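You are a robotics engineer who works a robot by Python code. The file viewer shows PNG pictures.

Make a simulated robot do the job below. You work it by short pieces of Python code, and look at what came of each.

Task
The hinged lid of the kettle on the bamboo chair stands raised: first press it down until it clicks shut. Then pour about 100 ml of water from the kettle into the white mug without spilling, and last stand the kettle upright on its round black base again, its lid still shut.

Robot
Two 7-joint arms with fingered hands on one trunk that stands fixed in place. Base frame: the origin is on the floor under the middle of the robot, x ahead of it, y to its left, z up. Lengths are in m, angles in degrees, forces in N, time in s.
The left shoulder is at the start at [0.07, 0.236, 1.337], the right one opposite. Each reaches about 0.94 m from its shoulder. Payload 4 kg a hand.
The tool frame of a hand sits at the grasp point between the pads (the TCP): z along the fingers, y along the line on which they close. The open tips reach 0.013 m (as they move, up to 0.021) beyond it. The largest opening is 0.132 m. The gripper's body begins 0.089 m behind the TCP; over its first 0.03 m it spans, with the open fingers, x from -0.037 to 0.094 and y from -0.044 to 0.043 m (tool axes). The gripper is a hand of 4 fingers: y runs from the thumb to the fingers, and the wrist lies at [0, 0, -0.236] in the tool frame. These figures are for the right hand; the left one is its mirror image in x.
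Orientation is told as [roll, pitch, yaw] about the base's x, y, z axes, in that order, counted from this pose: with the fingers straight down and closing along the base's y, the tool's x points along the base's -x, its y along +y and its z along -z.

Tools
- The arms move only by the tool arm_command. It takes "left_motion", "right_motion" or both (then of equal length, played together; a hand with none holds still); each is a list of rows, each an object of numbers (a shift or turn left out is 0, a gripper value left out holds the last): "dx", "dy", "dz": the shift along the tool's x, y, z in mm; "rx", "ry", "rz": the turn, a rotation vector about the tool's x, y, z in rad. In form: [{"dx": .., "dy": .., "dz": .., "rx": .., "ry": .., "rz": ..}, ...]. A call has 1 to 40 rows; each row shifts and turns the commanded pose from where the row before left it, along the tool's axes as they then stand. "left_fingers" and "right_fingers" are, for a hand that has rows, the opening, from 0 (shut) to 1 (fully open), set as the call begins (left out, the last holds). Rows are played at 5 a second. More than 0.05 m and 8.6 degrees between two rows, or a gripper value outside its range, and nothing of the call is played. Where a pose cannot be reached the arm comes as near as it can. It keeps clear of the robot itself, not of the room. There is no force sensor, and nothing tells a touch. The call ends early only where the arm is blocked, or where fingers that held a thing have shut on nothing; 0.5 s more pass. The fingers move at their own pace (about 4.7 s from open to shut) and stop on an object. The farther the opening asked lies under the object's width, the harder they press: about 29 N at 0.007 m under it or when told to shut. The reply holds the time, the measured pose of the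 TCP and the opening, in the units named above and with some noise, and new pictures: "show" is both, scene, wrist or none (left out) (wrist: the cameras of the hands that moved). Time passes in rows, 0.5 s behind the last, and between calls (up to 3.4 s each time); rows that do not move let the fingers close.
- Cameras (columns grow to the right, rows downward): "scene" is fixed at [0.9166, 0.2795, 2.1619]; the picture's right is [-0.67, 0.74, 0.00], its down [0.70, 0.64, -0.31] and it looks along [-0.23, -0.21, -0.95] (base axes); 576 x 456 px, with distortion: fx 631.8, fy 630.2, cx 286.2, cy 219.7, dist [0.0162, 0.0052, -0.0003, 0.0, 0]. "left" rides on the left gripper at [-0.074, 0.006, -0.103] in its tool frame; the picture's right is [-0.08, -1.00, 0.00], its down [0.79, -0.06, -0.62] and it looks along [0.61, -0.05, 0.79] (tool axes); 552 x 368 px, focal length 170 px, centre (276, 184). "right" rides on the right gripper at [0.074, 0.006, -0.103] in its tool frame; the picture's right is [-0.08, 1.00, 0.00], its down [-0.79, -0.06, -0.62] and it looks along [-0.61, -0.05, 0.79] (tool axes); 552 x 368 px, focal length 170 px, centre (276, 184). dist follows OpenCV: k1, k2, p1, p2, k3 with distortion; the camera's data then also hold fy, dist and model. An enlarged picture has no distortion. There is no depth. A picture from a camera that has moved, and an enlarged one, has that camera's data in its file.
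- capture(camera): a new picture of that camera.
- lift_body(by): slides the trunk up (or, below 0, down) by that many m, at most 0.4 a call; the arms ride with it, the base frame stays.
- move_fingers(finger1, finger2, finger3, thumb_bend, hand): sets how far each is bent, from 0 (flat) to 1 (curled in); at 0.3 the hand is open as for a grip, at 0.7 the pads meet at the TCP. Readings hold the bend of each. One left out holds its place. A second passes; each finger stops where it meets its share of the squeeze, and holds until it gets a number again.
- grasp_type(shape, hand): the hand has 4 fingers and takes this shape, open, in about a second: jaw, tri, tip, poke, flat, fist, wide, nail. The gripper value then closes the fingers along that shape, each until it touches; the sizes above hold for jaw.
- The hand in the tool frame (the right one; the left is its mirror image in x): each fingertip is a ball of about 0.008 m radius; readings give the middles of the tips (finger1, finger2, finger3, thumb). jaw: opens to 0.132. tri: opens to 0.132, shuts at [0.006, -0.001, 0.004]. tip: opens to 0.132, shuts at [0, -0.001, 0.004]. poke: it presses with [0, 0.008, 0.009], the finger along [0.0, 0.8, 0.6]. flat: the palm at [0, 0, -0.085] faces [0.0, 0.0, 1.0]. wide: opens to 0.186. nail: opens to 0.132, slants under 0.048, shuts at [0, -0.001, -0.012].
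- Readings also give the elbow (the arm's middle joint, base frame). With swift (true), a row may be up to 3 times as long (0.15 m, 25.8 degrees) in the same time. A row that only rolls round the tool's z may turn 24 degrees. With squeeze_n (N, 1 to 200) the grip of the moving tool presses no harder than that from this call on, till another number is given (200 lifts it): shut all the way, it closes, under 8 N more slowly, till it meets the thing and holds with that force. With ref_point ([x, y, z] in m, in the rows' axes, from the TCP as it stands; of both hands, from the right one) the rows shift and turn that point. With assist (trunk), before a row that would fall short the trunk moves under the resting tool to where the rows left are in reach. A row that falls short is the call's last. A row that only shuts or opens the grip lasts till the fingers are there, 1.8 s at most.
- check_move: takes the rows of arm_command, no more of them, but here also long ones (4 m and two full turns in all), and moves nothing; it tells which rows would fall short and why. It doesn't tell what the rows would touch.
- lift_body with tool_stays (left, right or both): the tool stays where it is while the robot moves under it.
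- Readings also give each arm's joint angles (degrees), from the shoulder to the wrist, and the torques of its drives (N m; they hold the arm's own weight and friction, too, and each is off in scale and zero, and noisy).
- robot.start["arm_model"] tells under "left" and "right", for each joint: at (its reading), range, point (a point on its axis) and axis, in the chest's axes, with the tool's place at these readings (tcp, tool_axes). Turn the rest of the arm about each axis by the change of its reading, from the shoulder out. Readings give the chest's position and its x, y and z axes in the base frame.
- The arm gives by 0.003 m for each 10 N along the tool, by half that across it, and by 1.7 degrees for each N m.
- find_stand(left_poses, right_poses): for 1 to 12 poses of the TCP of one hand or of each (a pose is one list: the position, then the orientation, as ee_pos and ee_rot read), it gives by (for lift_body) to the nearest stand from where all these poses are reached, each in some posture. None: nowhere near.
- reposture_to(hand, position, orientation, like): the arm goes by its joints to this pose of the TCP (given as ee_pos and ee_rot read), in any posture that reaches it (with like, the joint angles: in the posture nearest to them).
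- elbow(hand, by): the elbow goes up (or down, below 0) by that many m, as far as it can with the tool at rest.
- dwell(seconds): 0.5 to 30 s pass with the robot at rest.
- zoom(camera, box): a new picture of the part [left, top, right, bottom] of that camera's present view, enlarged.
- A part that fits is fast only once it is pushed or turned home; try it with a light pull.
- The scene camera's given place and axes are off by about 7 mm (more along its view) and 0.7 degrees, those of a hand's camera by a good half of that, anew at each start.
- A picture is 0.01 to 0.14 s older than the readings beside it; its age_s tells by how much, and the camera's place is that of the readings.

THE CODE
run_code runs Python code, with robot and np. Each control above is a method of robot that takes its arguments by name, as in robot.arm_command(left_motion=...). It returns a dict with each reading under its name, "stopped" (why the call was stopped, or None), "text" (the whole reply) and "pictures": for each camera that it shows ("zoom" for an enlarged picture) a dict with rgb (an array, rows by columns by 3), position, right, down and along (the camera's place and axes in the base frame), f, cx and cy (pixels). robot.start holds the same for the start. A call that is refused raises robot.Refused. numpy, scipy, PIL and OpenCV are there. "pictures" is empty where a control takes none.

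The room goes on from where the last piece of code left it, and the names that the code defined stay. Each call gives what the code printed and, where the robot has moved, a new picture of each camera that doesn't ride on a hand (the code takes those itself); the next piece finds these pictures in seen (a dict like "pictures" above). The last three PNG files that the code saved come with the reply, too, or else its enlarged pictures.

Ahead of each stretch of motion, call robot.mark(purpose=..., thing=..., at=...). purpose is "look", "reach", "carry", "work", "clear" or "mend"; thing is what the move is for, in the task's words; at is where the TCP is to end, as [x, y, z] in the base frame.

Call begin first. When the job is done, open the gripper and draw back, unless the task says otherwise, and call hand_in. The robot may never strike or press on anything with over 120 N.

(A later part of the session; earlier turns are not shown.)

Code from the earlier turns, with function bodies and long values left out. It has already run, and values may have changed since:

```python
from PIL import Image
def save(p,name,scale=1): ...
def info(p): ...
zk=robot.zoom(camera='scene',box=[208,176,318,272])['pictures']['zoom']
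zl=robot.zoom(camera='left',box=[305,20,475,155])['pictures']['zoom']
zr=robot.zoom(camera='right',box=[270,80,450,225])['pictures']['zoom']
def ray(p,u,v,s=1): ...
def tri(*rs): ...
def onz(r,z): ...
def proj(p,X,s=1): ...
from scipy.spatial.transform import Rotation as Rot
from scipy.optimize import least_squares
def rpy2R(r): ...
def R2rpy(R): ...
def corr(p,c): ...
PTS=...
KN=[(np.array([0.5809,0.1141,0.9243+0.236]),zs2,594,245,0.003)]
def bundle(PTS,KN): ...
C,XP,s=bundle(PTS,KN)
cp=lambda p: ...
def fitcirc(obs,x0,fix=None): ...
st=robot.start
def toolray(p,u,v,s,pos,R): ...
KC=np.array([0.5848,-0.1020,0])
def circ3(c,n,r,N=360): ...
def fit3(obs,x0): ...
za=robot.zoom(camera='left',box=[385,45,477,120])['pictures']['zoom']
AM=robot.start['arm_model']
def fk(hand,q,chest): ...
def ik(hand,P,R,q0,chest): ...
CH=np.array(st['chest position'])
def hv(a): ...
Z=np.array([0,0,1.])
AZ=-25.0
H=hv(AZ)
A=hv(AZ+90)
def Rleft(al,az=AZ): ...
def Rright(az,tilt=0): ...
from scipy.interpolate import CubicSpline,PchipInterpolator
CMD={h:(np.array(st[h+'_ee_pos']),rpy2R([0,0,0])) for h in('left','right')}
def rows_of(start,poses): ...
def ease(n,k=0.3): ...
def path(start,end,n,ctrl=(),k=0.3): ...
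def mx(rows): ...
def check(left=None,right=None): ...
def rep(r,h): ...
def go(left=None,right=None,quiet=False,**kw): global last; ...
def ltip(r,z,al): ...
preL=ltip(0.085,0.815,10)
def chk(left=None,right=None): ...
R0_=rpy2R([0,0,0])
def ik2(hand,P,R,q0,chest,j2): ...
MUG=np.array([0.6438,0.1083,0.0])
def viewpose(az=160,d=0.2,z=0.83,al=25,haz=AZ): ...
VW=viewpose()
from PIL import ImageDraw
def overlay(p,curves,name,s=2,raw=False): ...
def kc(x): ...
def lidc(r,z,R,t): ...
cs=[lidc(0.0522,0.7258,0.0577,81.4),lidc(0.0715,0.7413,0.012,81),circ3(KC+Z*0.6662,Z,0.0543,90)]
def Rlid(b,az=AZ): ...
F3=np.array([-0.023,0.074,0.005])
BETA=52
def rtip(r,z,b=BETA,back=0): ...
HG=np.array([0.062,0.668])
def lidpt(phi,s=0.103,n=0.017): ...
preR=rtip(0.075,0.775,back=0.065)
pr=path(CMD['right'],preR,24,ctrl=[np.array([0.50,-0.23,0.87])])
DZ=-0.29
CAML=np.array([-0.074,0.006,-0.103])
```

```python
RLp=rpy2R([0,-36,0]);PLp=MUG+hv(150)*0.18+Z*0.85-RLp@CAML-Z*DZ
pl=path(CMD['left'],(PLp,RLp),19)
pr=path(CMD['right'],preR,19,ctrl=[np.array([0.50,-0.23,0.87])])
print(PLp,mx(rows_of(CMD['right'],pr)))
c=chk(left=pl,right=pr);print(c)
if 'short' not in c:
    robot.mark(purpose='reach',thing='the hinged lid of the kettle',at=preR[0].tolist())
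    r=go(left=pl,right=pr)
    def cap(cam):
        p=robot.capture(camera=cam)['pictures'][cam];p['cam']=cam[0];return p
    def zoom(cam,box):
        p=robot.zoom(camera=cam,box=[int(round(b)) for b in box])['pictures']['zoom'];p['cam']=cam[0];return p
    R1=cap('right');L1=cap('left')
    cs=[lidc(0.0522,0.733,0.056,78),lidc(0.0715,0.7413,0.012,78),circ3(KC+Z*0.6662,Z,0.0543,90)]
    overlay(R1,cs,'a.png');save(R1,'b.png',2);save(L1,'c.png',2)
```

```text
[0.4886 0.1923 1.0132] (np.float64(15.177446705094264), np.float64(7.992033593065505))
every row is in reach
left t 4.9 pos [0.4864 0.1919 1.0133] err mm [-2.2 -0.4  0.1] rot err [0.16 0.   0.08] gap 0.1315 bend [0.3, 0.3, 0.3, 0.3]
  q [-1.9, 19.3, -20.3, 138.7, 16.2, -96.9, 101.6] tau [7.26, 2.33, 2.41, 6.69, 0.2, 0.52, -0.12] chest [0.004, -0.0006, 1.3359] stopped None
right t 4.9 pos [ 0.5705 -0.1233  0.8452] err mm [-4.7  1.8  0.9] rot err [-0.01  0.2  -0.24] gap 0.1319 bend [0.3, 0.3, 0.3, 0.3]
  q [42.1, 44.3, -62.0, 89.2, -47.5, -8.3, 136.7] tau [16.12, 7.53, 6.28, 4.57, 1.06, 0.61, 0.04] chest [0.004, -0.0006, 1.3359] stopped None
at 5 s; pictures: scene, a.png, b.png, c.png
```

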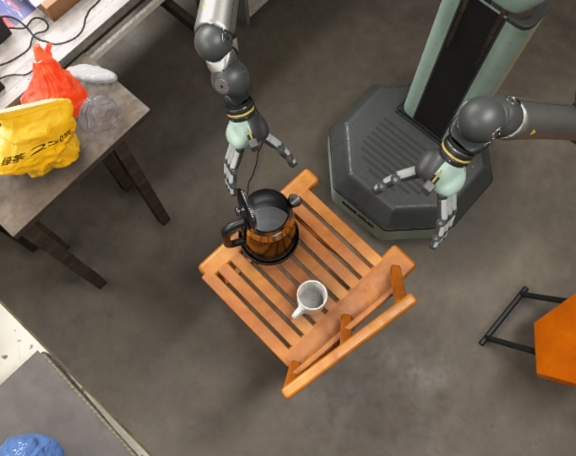

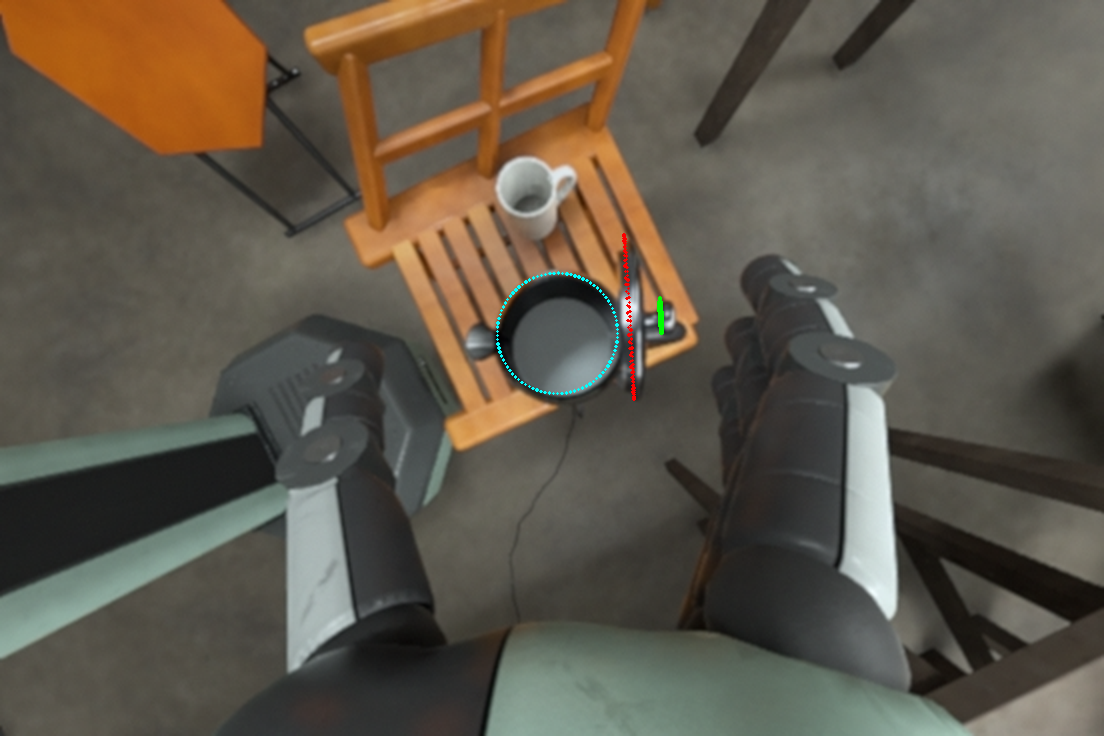

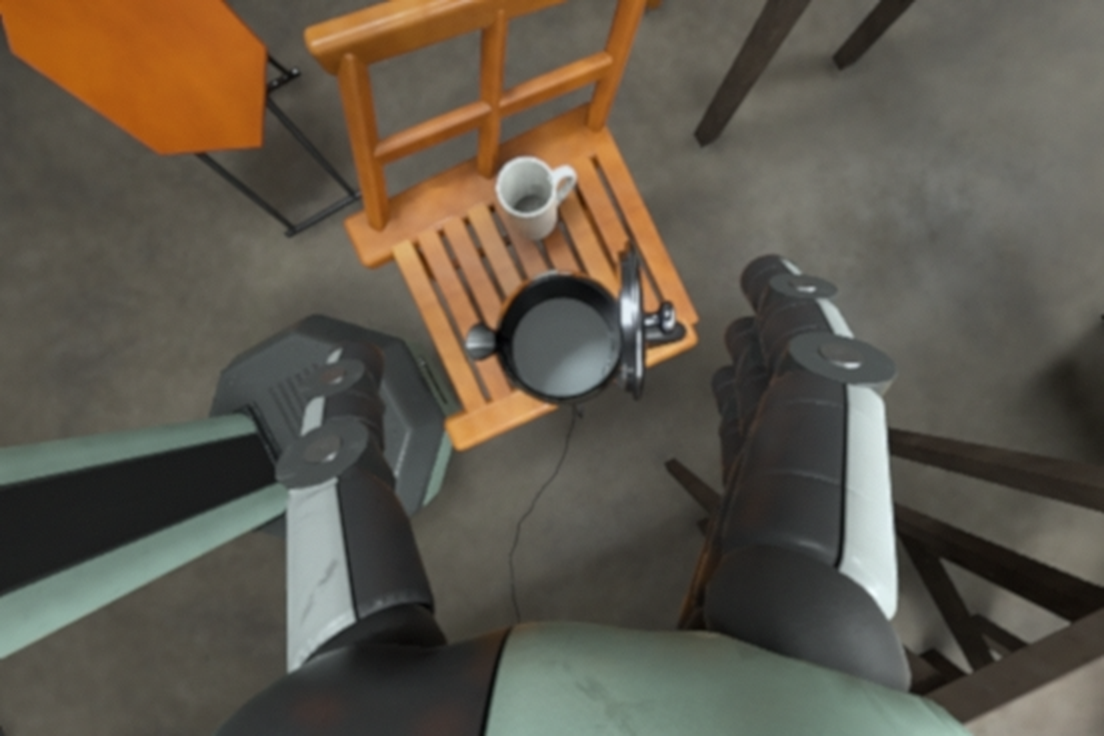

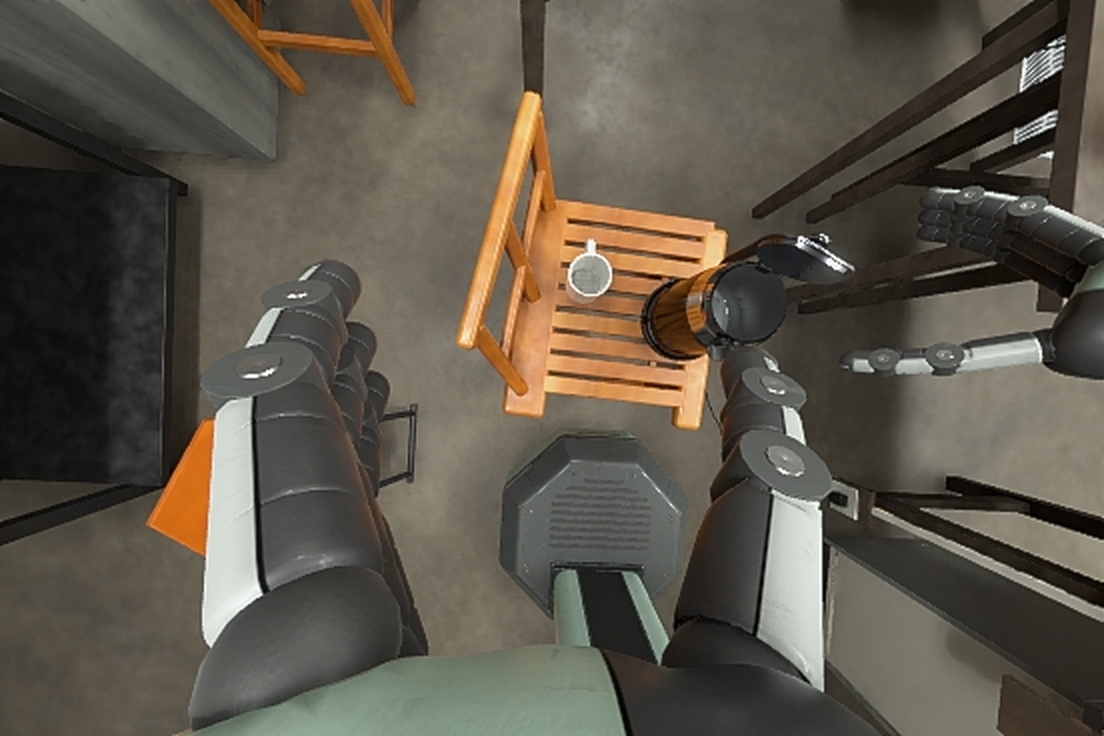

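```python
R1a=zoom('right',[165,60,365,230]);save(R1a,'a.png',2)
L1a=zoom('left',[245,100,440,220]);save(L1a,'b.png',2)
S1a=zoom('scene',[200,110,330,230]);
PR=np.array(last['right_ee_pos']);RR=rpy2R(last['right_ee_rot'])
overlay(S1a,[PR+np.array(last['right_fingertips'])@RR.T],'c.png')
r=robot.capture(camera='right');print(r['text'])
for n in XP: print(n,proj(cp(R1a),XP[n],2).round(0),proj(cp(L1a),XP[n],2).round(0))
```

```text
taken
s1nl [[248. 275.]] [[152. 568.]]
s1fl [[283. 256.]] [[156. 527.]]
s2nl [[303. 248.]] [[159. 506.]]
s2fl [[338. 231.]] [[164. 467.]]
s3nl [[358. 223.]] [[167. 445.]]
s3fl [[393. 206.]] [[172. 406.]]
s4nl [[412. 196.]] [[174. 384.]]
s4fl [[447. 179.]] [[179. 344.]]
s1nr [[416. 634.]] [[545. 611.]]
s1fr [[452. 617.]] [[549. 571.]]
s2nr [[471. 609.]] [[553. 551.]]
scr1 [[190. 546.]] [[254. 799.]]
scr2 [[178. 533.]] [[238. 803.]]
knob [[834. 423.]] [[929. 140.]]
spout [[433. 476.]] [[653. 453.]]
htop [[860. 455.]] [[805. 141.]]
hbot [[803. 479.]] [[677. 201.]]
mug [[539. 142.]] [[283. 239.]]
at 5 s; pictures: a.png, b.png, c.png
```

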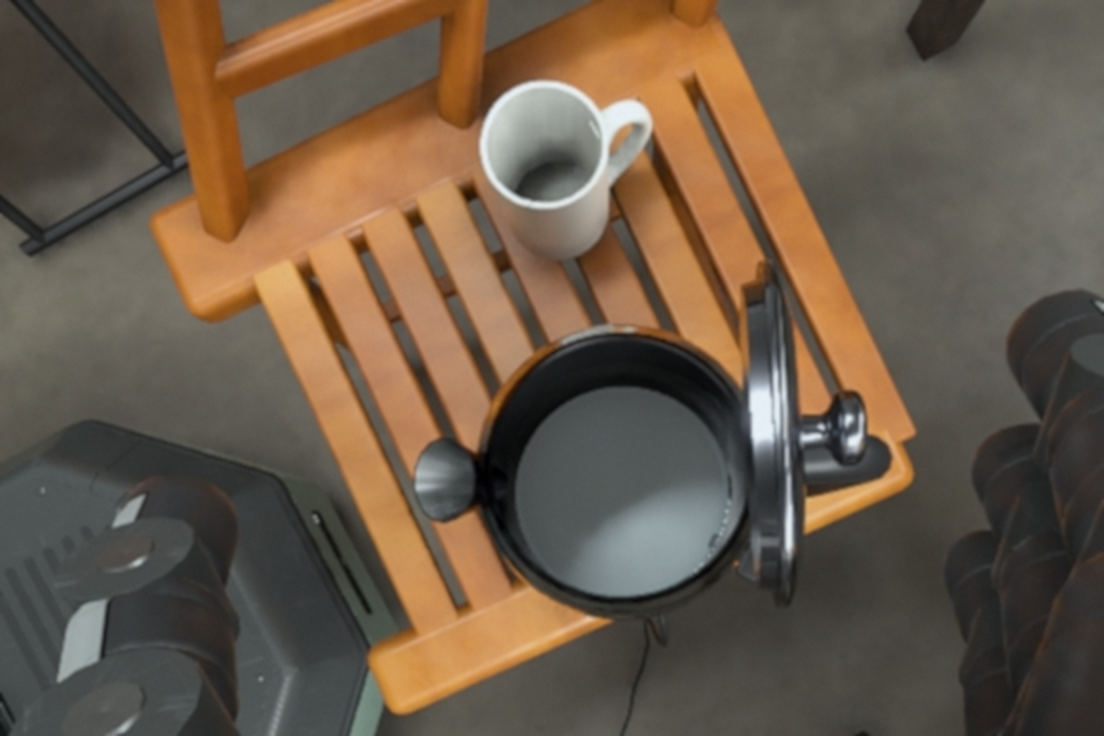

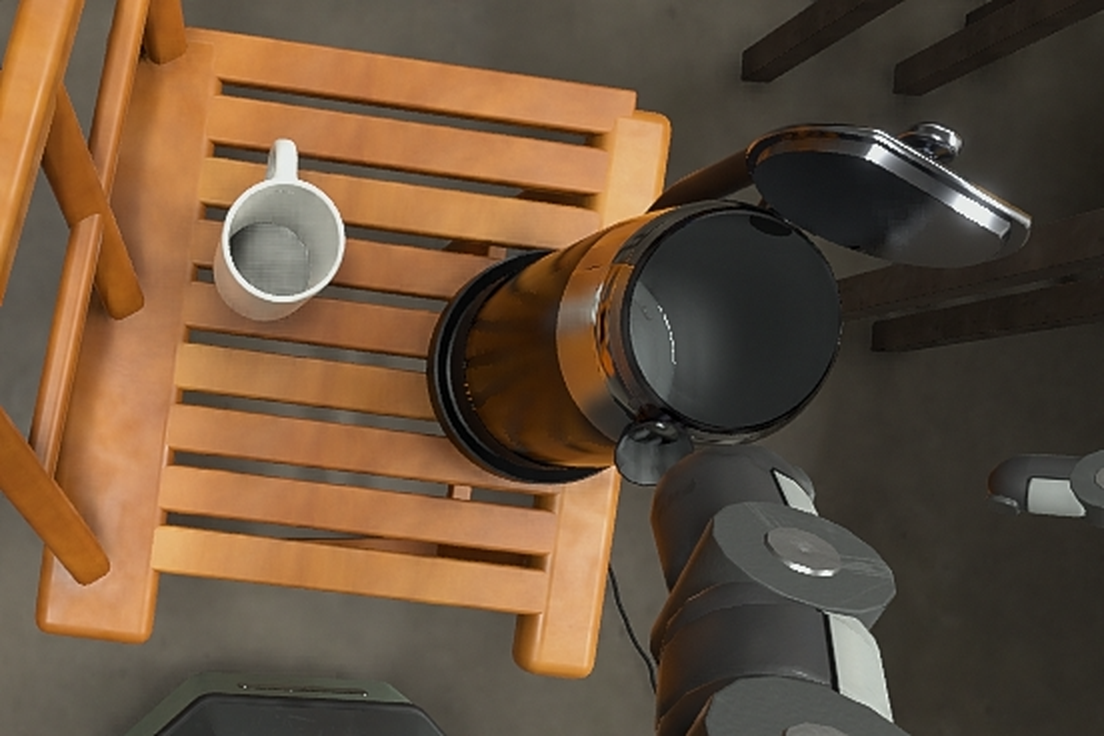

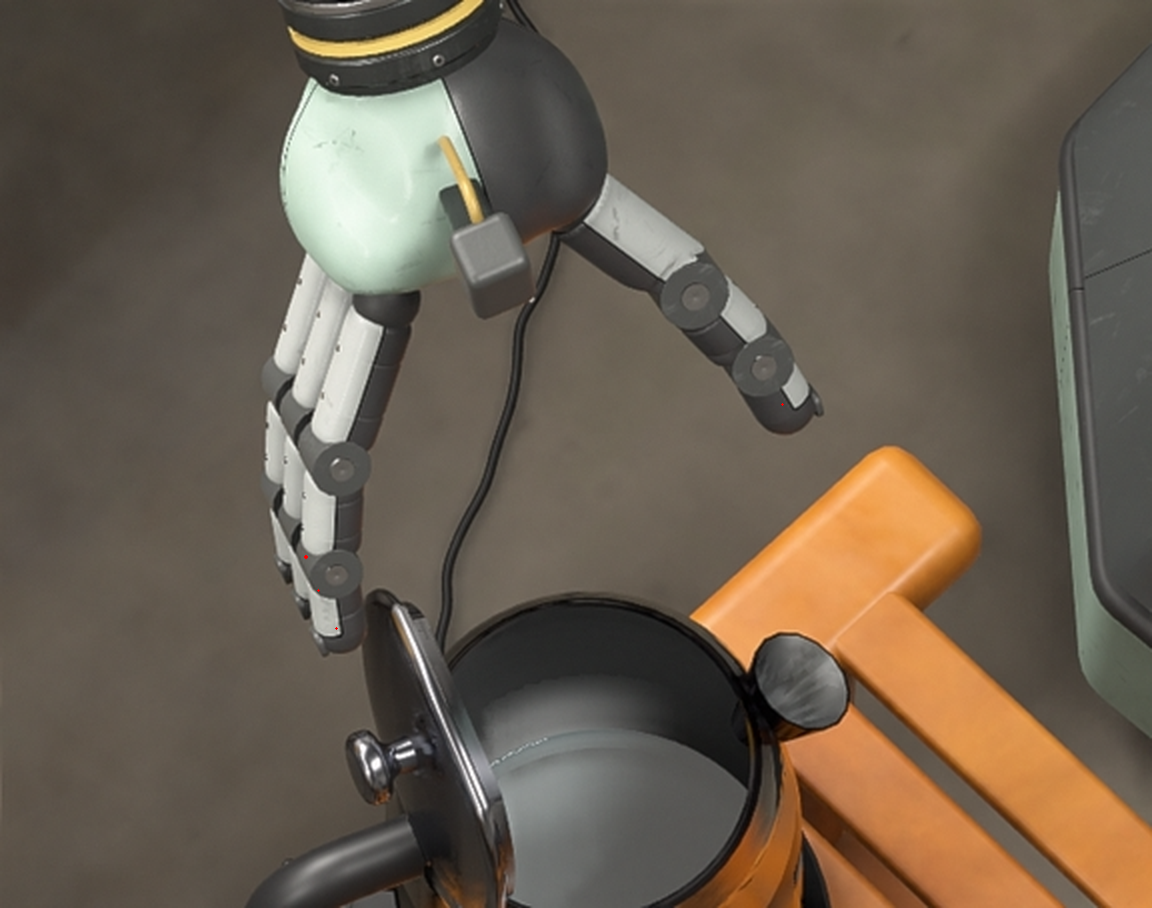

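```python
for n,o in {'s1nl':[(R1a,255,276),(L1a,150,568)],'s1fl':[(R1a,289,259),(L1a,155,528)],'s2nl':[(R1a,309,251),(L1a,159,506)],'s3nl':[(R1a,363,225),(L1a,167,446)],'s4nl':[(R1a,417,200),(L1a,175,386)],'s1nr':[(R1a,419,635),(L1a,541,613)],'s1fr':[(R1a,455,619),(L1a,546,572)],'knob':[(R1a,847,428)],'spout':[(R1a,445,480),(L1a,654,453)],'mug':[(R1a,544,143),(L1a,284,239)]}.items(): PTS[n]+=o
tp=PR+np.array(last['right_fingertips'])@RR.T
KN+=[(tp[3],S1a,786,406,0.001),(tp[0],S1a,337,628,0.001),(tp[3],L1a,1018,483,0.0015)]
C2,XP2,s=bundle(PTS,KN);print(s.cost)
for n in ('knob','spout','mug','s1nl'):print(n,XP2[n],XP2[n]-XP[n])
for k in C2: print(k,C2[k][:3],np.degrees(C2[k][3:]))
def sync(h,r=None):
    r=r or last;CMD[h]=(np.array(r[h+'_ee_pos']),CMD[h][1])
sync('right');sync('left')
def resample(P,n,k=0.25,w=None):
    P=np.array(P);d=np.linalg.norm(np.diff(P,axis=0),axis=1)
    if w is not None:d=d*np.array(w)
    t=np.r_[0,np.cumsum(d)];f=PchipInterpolator(t/t[-1],P);return f(ease(n,k))
way=[CMD['right'][0],rtip(0.074,0.779,back=0.02)[0],rtip(0.066,0.776,back=0.003)[0]]+[rtip(*lidpt(a,n=0.015))[0] for a in (76,65,50,35,20,8,0)]+[rtip(-0.041,0.679)[0]]
arc=[(p,Rlid(BETA)) for p in resample(way,24,w=[0.7,1,1.2,1.1,1,1,1,1,1.2,1.5])]
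print(mx(rows_of(CMD['right'],arc)));c=chk(right=arc);print(c)
if 'short' not in c and np.linalg.norm(XP2['spout']-XP['spout'])<0.005:
    robot.mark(purpose='work',thing='the hinged lid of the kettle',at=arc[-1][0].tolist())
    r=go(right=arc);print(r['right_fingertips'])
    PR=np.array(last['right_ee_pos']);RR=rpy2R(last['right_ee_rot']);print(kc(PR+RR@np.array(r['right_fingertips'][2])))
    L2a=zoom('left',[320,110,430,185]);save(L2a,'a.png',2)
    R2=cap('right');save(R2,'b.png',2)
    S2a=zoom('scene',[208,166,328,272]);save(S2a,'c.png',2)
```

```text
16.642510262148928
knob [ 0.6504 -0.1339  0.7403] [ 0.0007 -0.0017 -0.001 ]
spout [ 0.5152 -0.0718  0.6543] [ 0.0004 -0.0019 -0.0014]
mug [0.6449 0.1074 0.5171] [ 0.0004 -0.0011  0.0005]
s1nl [0.4173 0.1771 0.4194] [-0.0001 -0.0005 -0.0027]
s [-0.0032  0.0022 -0.0009] [-0.3152 -0.2474  0.3645]
l [ 0.0018 -0.0022  0.0009] [ 0.0917 -0.0261 -0.0928]
r [-0.0014  0.001  -0.0011] [-0.      0.6344 -0.0564]
(np.float64(12.340299462281187), np.float64(3.550608198604756e-14))
every row is in reach
right t 9.9 pos [ 0.4875 -0.0407  0.6965] err mm [ 0.6 -0.9 -0.6] rot err [-0.22  0.1  -0.24] gap 0.132 bend [0.3, 0.3, 0.3, 0.3]
  q [29.3, 32.9, -70.8, 79.6, -27.3, -13.3, 125.1] tau [13.62, 4.01, 4.37, 5.95, 0.94, 0.85, 0.07] chest [0.0037, -0.0001, 1.3363] stopped None
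[[0.0229, 0.0745, 0.0049], [-0.0004, 0.0742, 0.0045], [-0.023, 0.0728, 0.0055], [-0.0004, -0.0751, 0.0037]]
[-0.0412 -0.0002  0.6784]
at 10 s; pictures: scene, a.png, b.png, c.png
```

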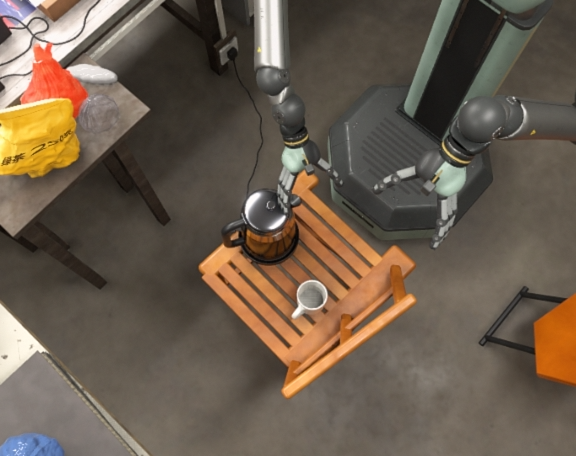

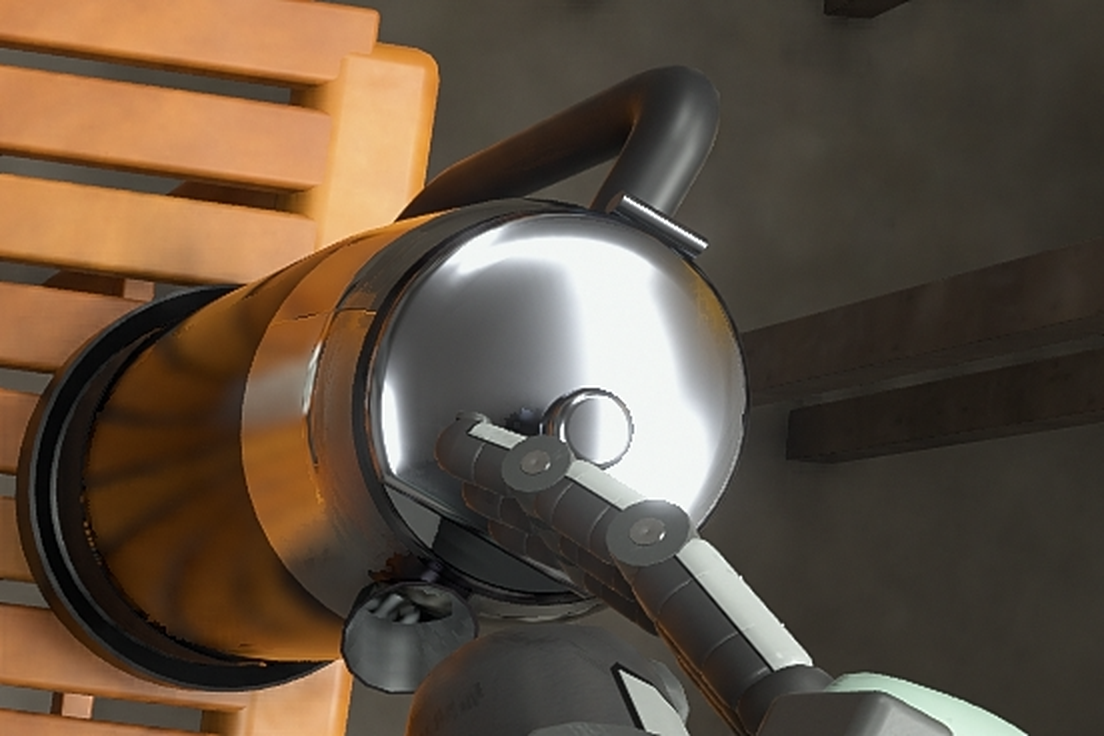

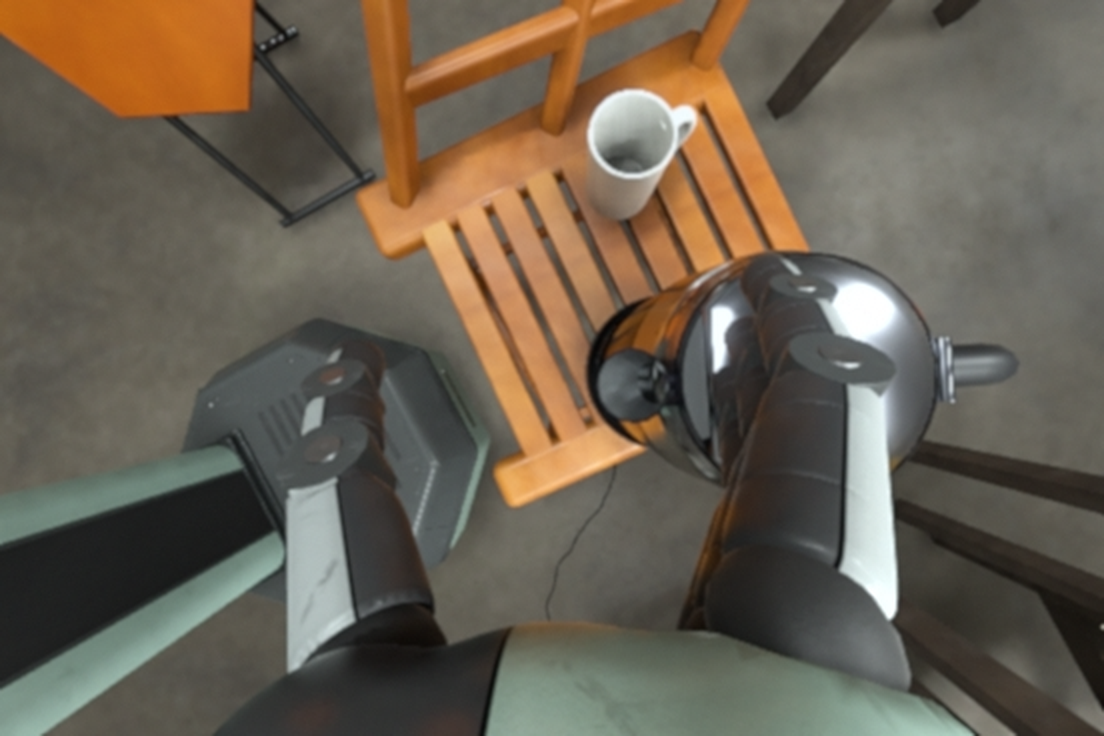

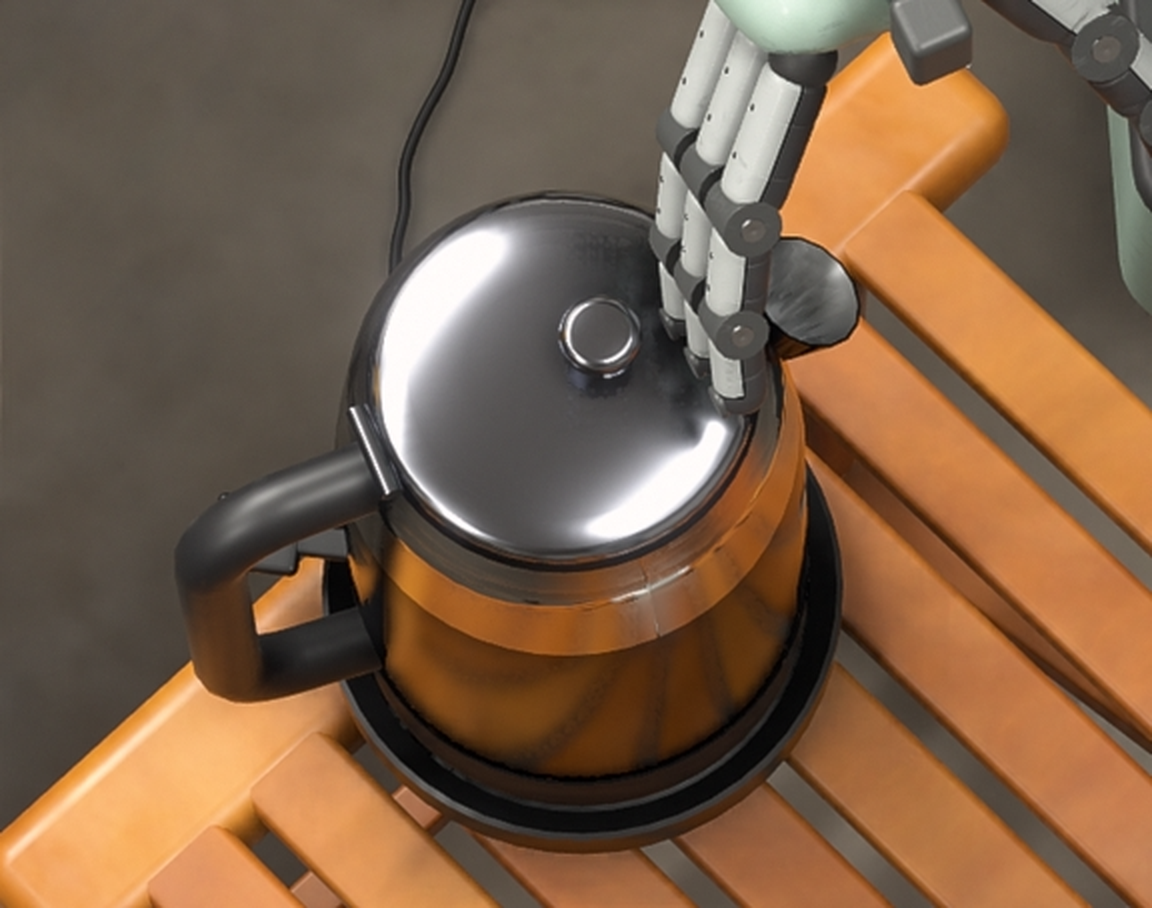

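```python
for zz in (0.668,0.672):
    print(zz,'cut',kc(onz(ray(cp(L2a),395,485,2),zz)),kc(onz(ray(cp(L2a),470,522,2),zz)),kc(onz(ray(cp(R2),712,400,2),zz)))
print('knob top',[ (kc(x),e) for x,e in [tri(ray(cp(L2a),595,428,2),ray(cp(S2a),600,333,2))]])
print('hinge',[(kc(x),e) for x,e in [tri(ray(cp(L2a),618,203,2),ray(cp(S2a),391,494,2)),tri(ray(cp(L2a),703,250,2),ray(cp(S2a),359,409,2))]])
L2b=zoom('left',[335,120,405,180]);save(L2b,'a.png',2)
R2b=zoom('right',[290,130,410,250]);save(R2b,'b.png',2)
```

```text
0.668 cut [-0.0444  0.0303  0.668 ] [-0.043   0.0055  0.668 ] [-0.0399 -0.0098  0.668 ]
0.672 cut [-0.0458  0.032   0.672 ] [-0.0444  0.0074  0.672 ] [-0.0416 -0.0094  0.672 ]
knob top [(array([-0.0124, -0.0008,  0.6923]), [0.0003, 0.0003])]
hinge [(array([0.0594, 0.0118, 0.6654]), [0.0007, 0.0007]), (array([ 0.0584, -0.0153,  0.6684]), [0.001, 0.001])]
at 10 s; pictures: a.png, b.png
```

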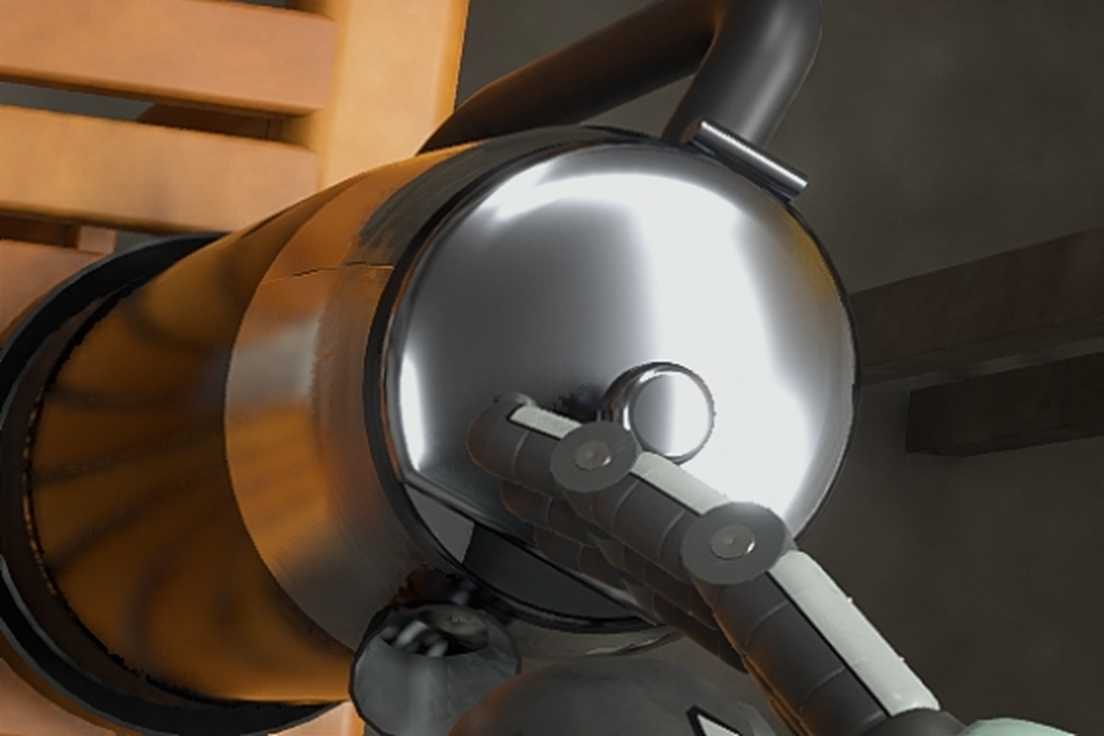

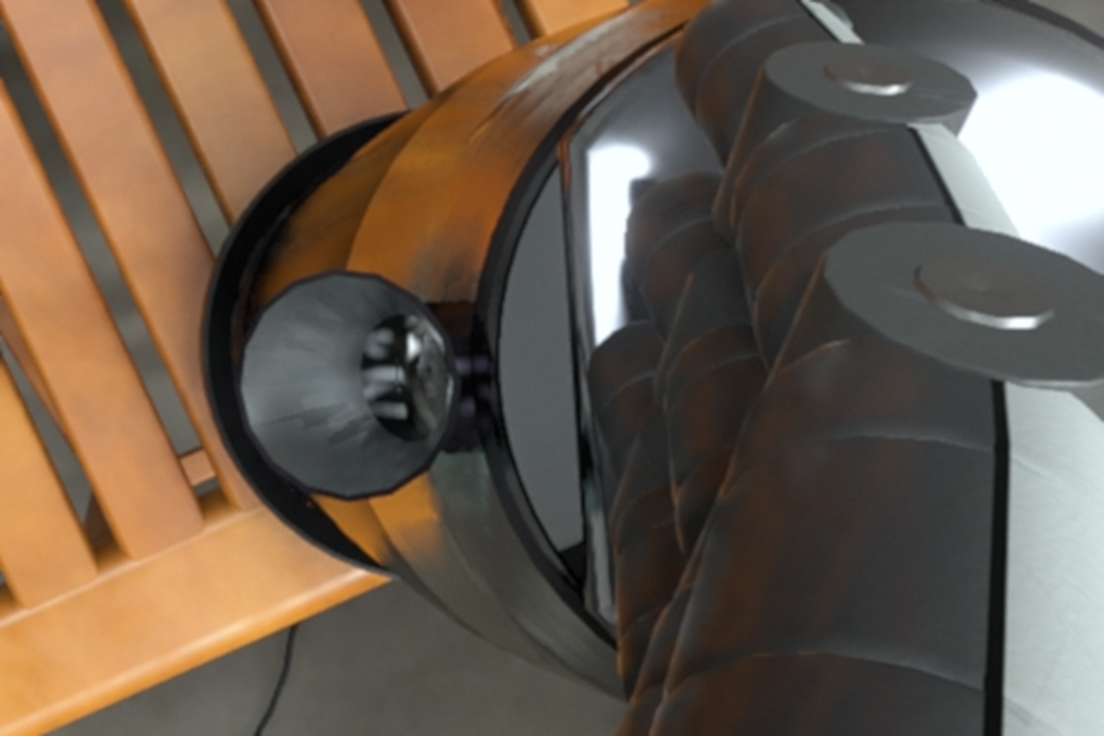

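```python
def jac(h,r,P):
    q=np.array(r[h+'_joint angles']);ch=np.array(r['chest position']);p,R,_=fk(h,q,ch)
    loc=rpy2R(r[h+'_ee_rot']).T@(P-np.array(r[h+'_ee_pos']));J=[]
    for i in range(7):
        q2=q.copy();q2[i]+=0.1;p2,R2,_=fk(h,q2,ch);J.append(np.r_[(p2+R2@loc-p-R@loc),Rot.from_matrix(R2@np.linalg.inv(R)).as_rotvec()]/np.radians(0.1))
    return np.array(J)
r0=last
ps=[rtip(-0.0385,0.6785),rtip(-0.0362,0.676),rtip(-0.036,0.6735),rtip(-0.036,0.672)]
robot.mark(purpose='work',thing='the hinged lid of the kettle',at=ps[-1][0].tolist())
r=go(right=ps);print(r['right_fingertips'])
PR=np.array(last['right_ee_pos']);RR=rpy2R(last['right_ee_rot']);ft=PR+RR@np.array(r['right_fingertips'][2]);print(kc(ft))
J=jac('right',r,ft);dt=np.array(r['right_joint torques'])-np.array(r0['right_joint torques']);print(dt,np.linalg.lstsq(J[:,:3],dt,rcond=None)[0])
L3b=zoom('left',[335,120,405,180]);save(L3b,'a.png',2)
R3b=zoom('right',[290,130,410,250]);save(R3b,'b.png',2)
```

```text
right t 11.0 pos [ 0.4931 -0.0411  0.6945] err mm [1.6 0.8 4.4] rot err [-0.91  0.01 -0.63] gap 0.1319 bend [0.3, 0.3, 0.3, 0.3]
  q [29.4, 32.2, -70.8, 78.1, -26.6, -13.0, 124.1] tau [11.62, 6.96, 3.46, 2.83, 0.58, -0.32, 0.17] chest [0.002, 0.0002, 1.3359] stopped None
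[[0.0229, 0.0745, 0.0049], [-0.0004, 0.0742, 0.0045], [-0.023, 0.0728, 0.0055], [-0.0004, -0.0751, 0.0037]]
[-0.0357  0.0016  0.6774]
[-2.    2.95 -0.91 -3.12 -0.36 -1.17  0.1 ] [ 1.1516 -2.6666 -5.4995]
at 11 s; pictures: scene, a.png, b.png
```

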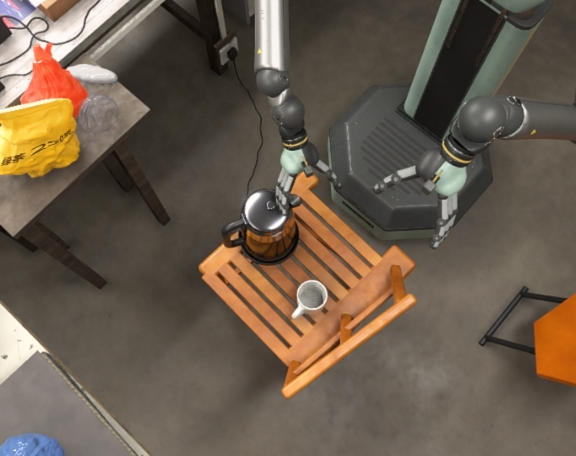

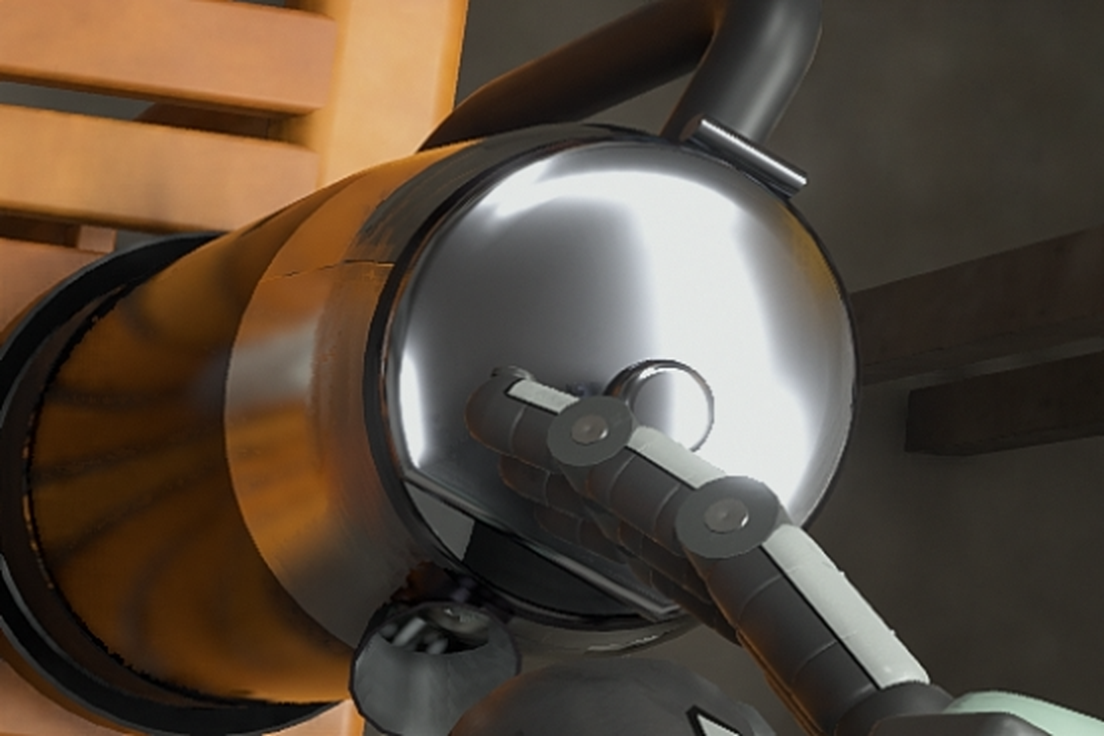

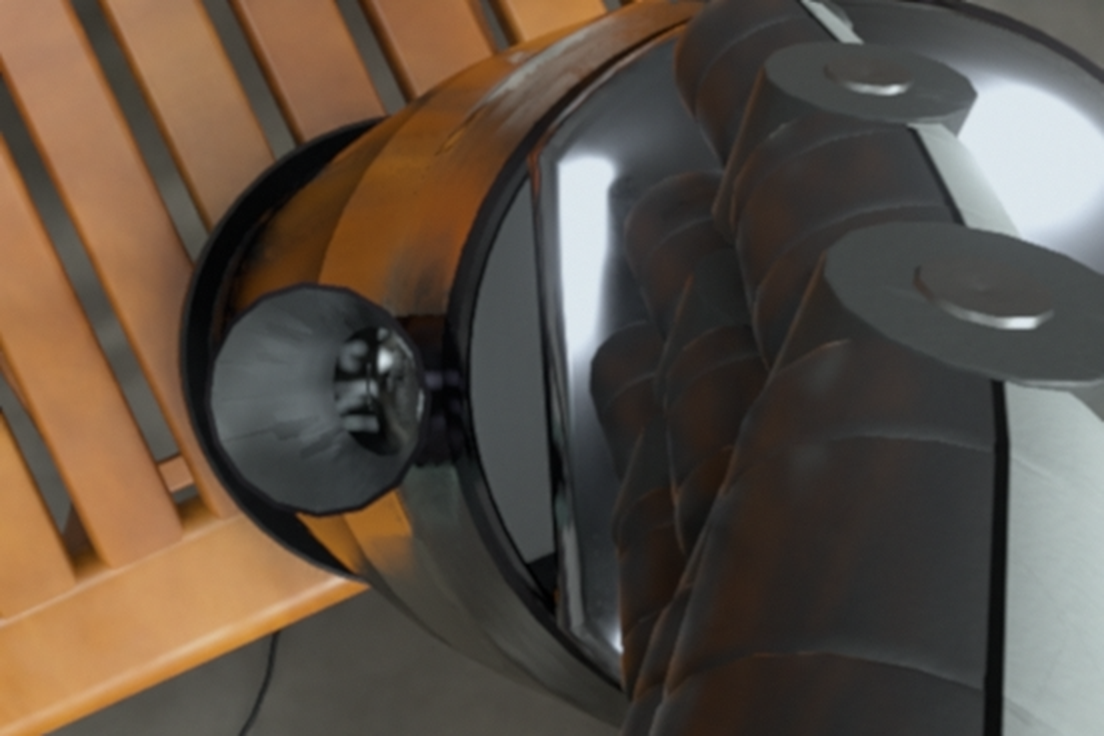

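```python
ps=[]
for s_ in (0.3,0.7,1.0):
    p,R=rtip(-0.036-0.0008*s_,0.672-0.009*s_);ps.append((p-A*0.002*s_,R))
robot.mark(purpose='work',thing='the hinged lid of the kettle',at=ps[-1][0].tolist())
r=go(right=ps);print(r['right_fingertips'])
PR=np.array(last['right_ee_pos']);RR=rpy2R(last['right_ee_rot']);ft=PR+RR@np.array(r['right_fingertips'][2]);print(kc(ft))
J=jac('right',r,ft);dt=np.array(r['right_joint torques'])-np.array(r0['right_joint torques']);print(dt,np.linalg.lstsq(J[:,:3],dt,rcond=None)[0])
L4b=zoom('left',[335,120,405,180]);save(L4b,'a.png',2)
R4b=zoom('right',[290,130,410,250]);save(R4b,'b.png',2)
```

```text
right t 12.1 pos [ 0.4923 -0.0392  0.6905] err mm [2.4 4.2 9.4] rot err [-2.21  0.15 -1.65] gap 0.1319 bend [0.3, 0.3, 0.28, 0.3]
  q [28.7, 32.0, -71.2, 78.2, -24.4, -14.0, 122.4] tau [8.58, 11.45, 2.44, -1.49, -0.15, -2.4, 0.66] chest [-0.0005, 0.0002, 1.3352] stopped None
[[0.0229, 0.0745, 0.0049], [-0.0004, 0.0742, 0.0045], [-0.0237, 0.0758, 0.0041], [-0.0004, -0.0751, 0.0037]]
[-0.0338  0.0016  0.6763]
[-5.04  7.44 -1.93 -7.44 -1.09 -3.25  0.59] [  1.6492  -7.3112 -11.9637]
at 12 s; pictures: scene, a.png, b.png
```

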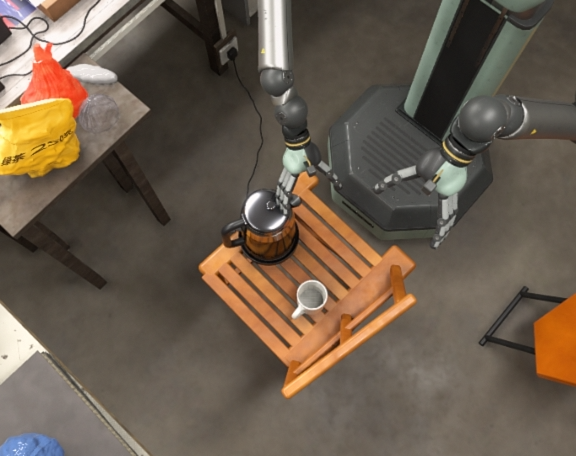

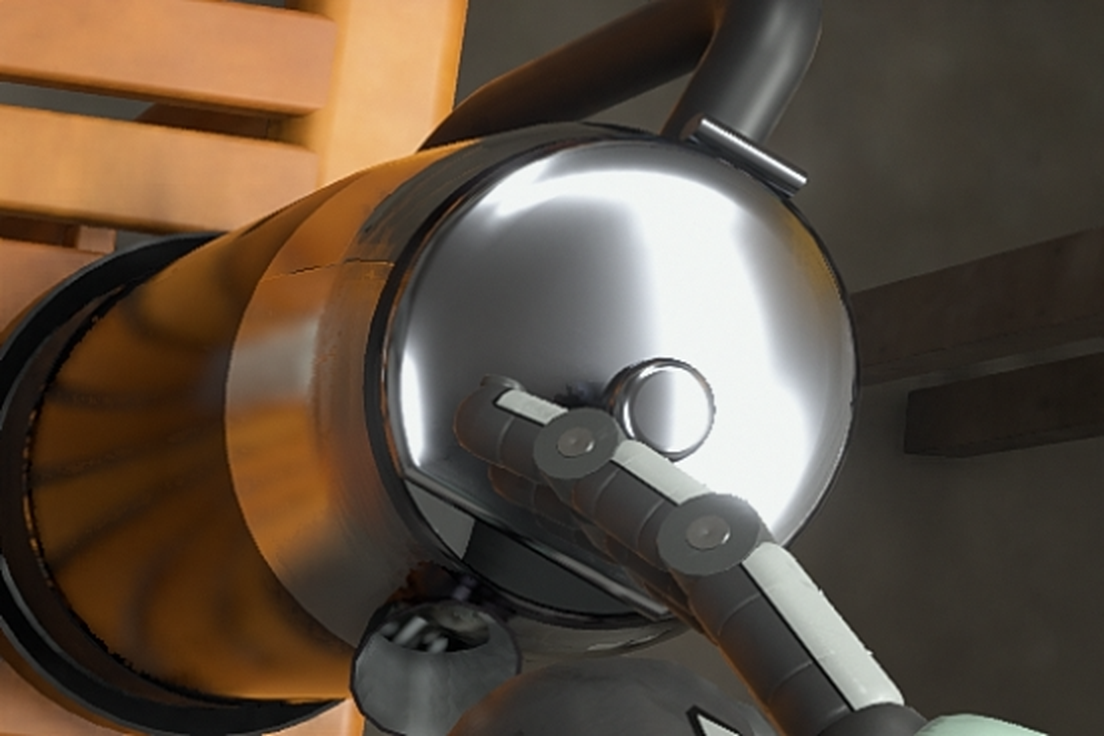

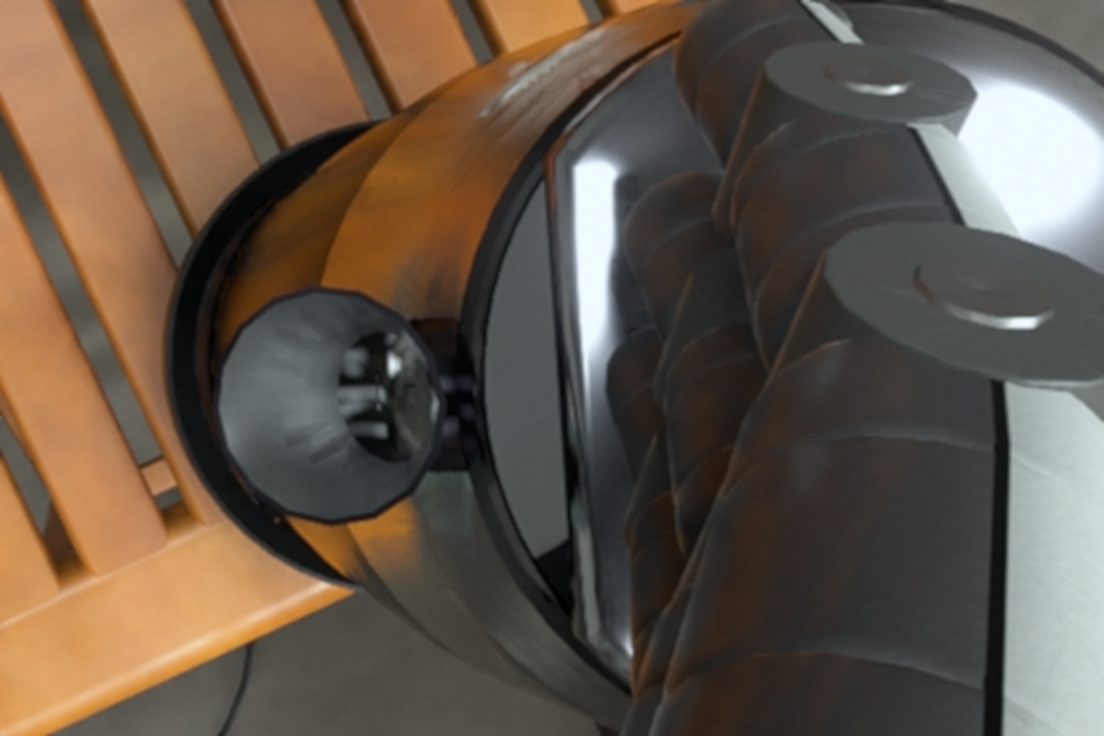

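```python
C,XP=C2,XP2
KC=np.array([0.5854,-0.1040,0])
mid=(KC-A*0.125+Z*0.715,Rlid(36))
s0=CMD['right'][0]
pr=path(CMD['right'],mid,11,ctrl=[s0+Z*0.06-A*0.01,s0+Z*0.055-A*0.12+H*0.02])
# clearance of fingertips to the knob and lid
tips=np.array([[0.023,0.074,0.005],[0,0.074,0.005],[-0.023,0.074,0.005],[0,-0.076,0.004]])
for P,R in pr: print(kc(P+R@tips[2]),kc(P+R@tips[0]),kc(P+R@tips[3]))
c=chk(right=pr);print(c,mx(rows_of(CMD['right'],pr)))
```

```text
[-0.0381 -0.0013  0.6677] [-0.0381  0.0347  0.6963] [-0.1881  0.0161  0.6827]
[-0.0375 -0.006   0.6791] [-0.0375  0.0294  0.7085] [-0.1875  0.0111  0.6946]
[-0.035  -0.0172  0.6919] [-0.035   0.0173  0.7223] [-0.185  -0.0006  0.7078]
[-0.03   -0.0339  0.7014] [-0.03   -0.0003  0.7329] [-0.18   -0.0178  0.7179]
[-0.022  -0.0535  0.707 ] [-0.022  -0.0211  0.7395] [-0.172 -0.038  0.724]
[-0.0105 -0.0745  0.7091] [-0.0105 -0.0431  0.7427] [-0.1605 -0.0595  0.7266]
[ 0.005  -0.0949  0.7082] [ 0.005  -0.0646  0.7428] [-0.145  -0.0805  0.7262]
[ 0.0249 -0.1131  0.7048] [ 0.0249 -0.0839  0.7403] [-0.1251 -0.0993  0.7232]
[ 0.0477 -0.1264  0.6997] [ 0.0477 -0.0983  0.7361] [-0.1023 -0.1131  0.7185]
[ 0.0666 -0.1328  0.6952] [ 0.0666 -0.1055  0.7322] [-0.0834 -0.12    0.7143]
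[ 0.074  -0.1345  0.6935] [ 0.074  -0.1074  0.7307] [-0.076  -0.1218  0.7126]
every row is in reach (np.float64(27.55416936579897), np.float64(1.852285937432056))
at 12 s; pictures: scene
```

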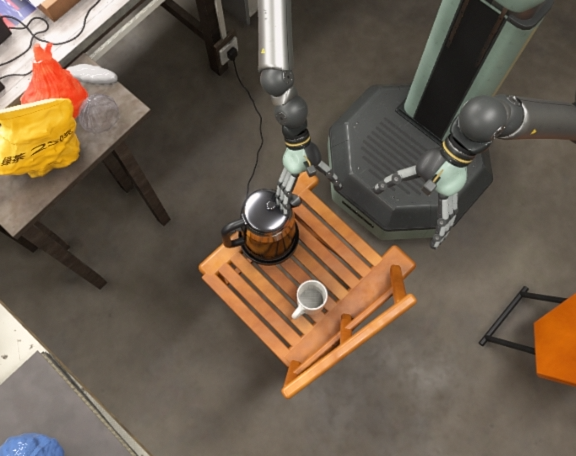

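```python
pr=path(CMD['right'],mid,11,ctrl=[s0+Z*0.06+A*0.018,s0+Z*0.06-A*0.12+H*0.02])
robot.mark(purpose='clear',thing='the hinged lid of the kettle',at=mid[0].tolist())
r=go(right=pr);print(r['right_fingertips'])
L5b=zoom('left',[335,120,405,180]);save(L5b,'a.png',2)
R5=cap('right');save(R5,'b.png',2)
S5=zoom('scene',[208,176,318,272]);save(S5,'c.png',2)
```

```text
right t 14.8 pos [ 0.5335 -0.2176  0.714 ] err mm [ 0.9 -0.3 -1. ] rot err [ 0.18  0.1  -0.06] gap 0.1318 bend [0.3, 0.3, 0.3, 0.3]
  q [29.8, 44.1, -67.7, 61.1, -25.1, 28.0, 116.2] tau [12.99, 13.07, 5.4, 3.49, 0.8, 1.15, 0.01] chest [0.0035, -0.0017, 1.3372] stopped None
[[0.0229, 0.0745, 0.0049], [-0.0004, 0.0742, 0.0045], [-0.023, 0.0738, 0.0052], [-0.0002, -0.076, 0.0043]]
at 15 s; pictures: scene, a.png, b.png, c.png
```

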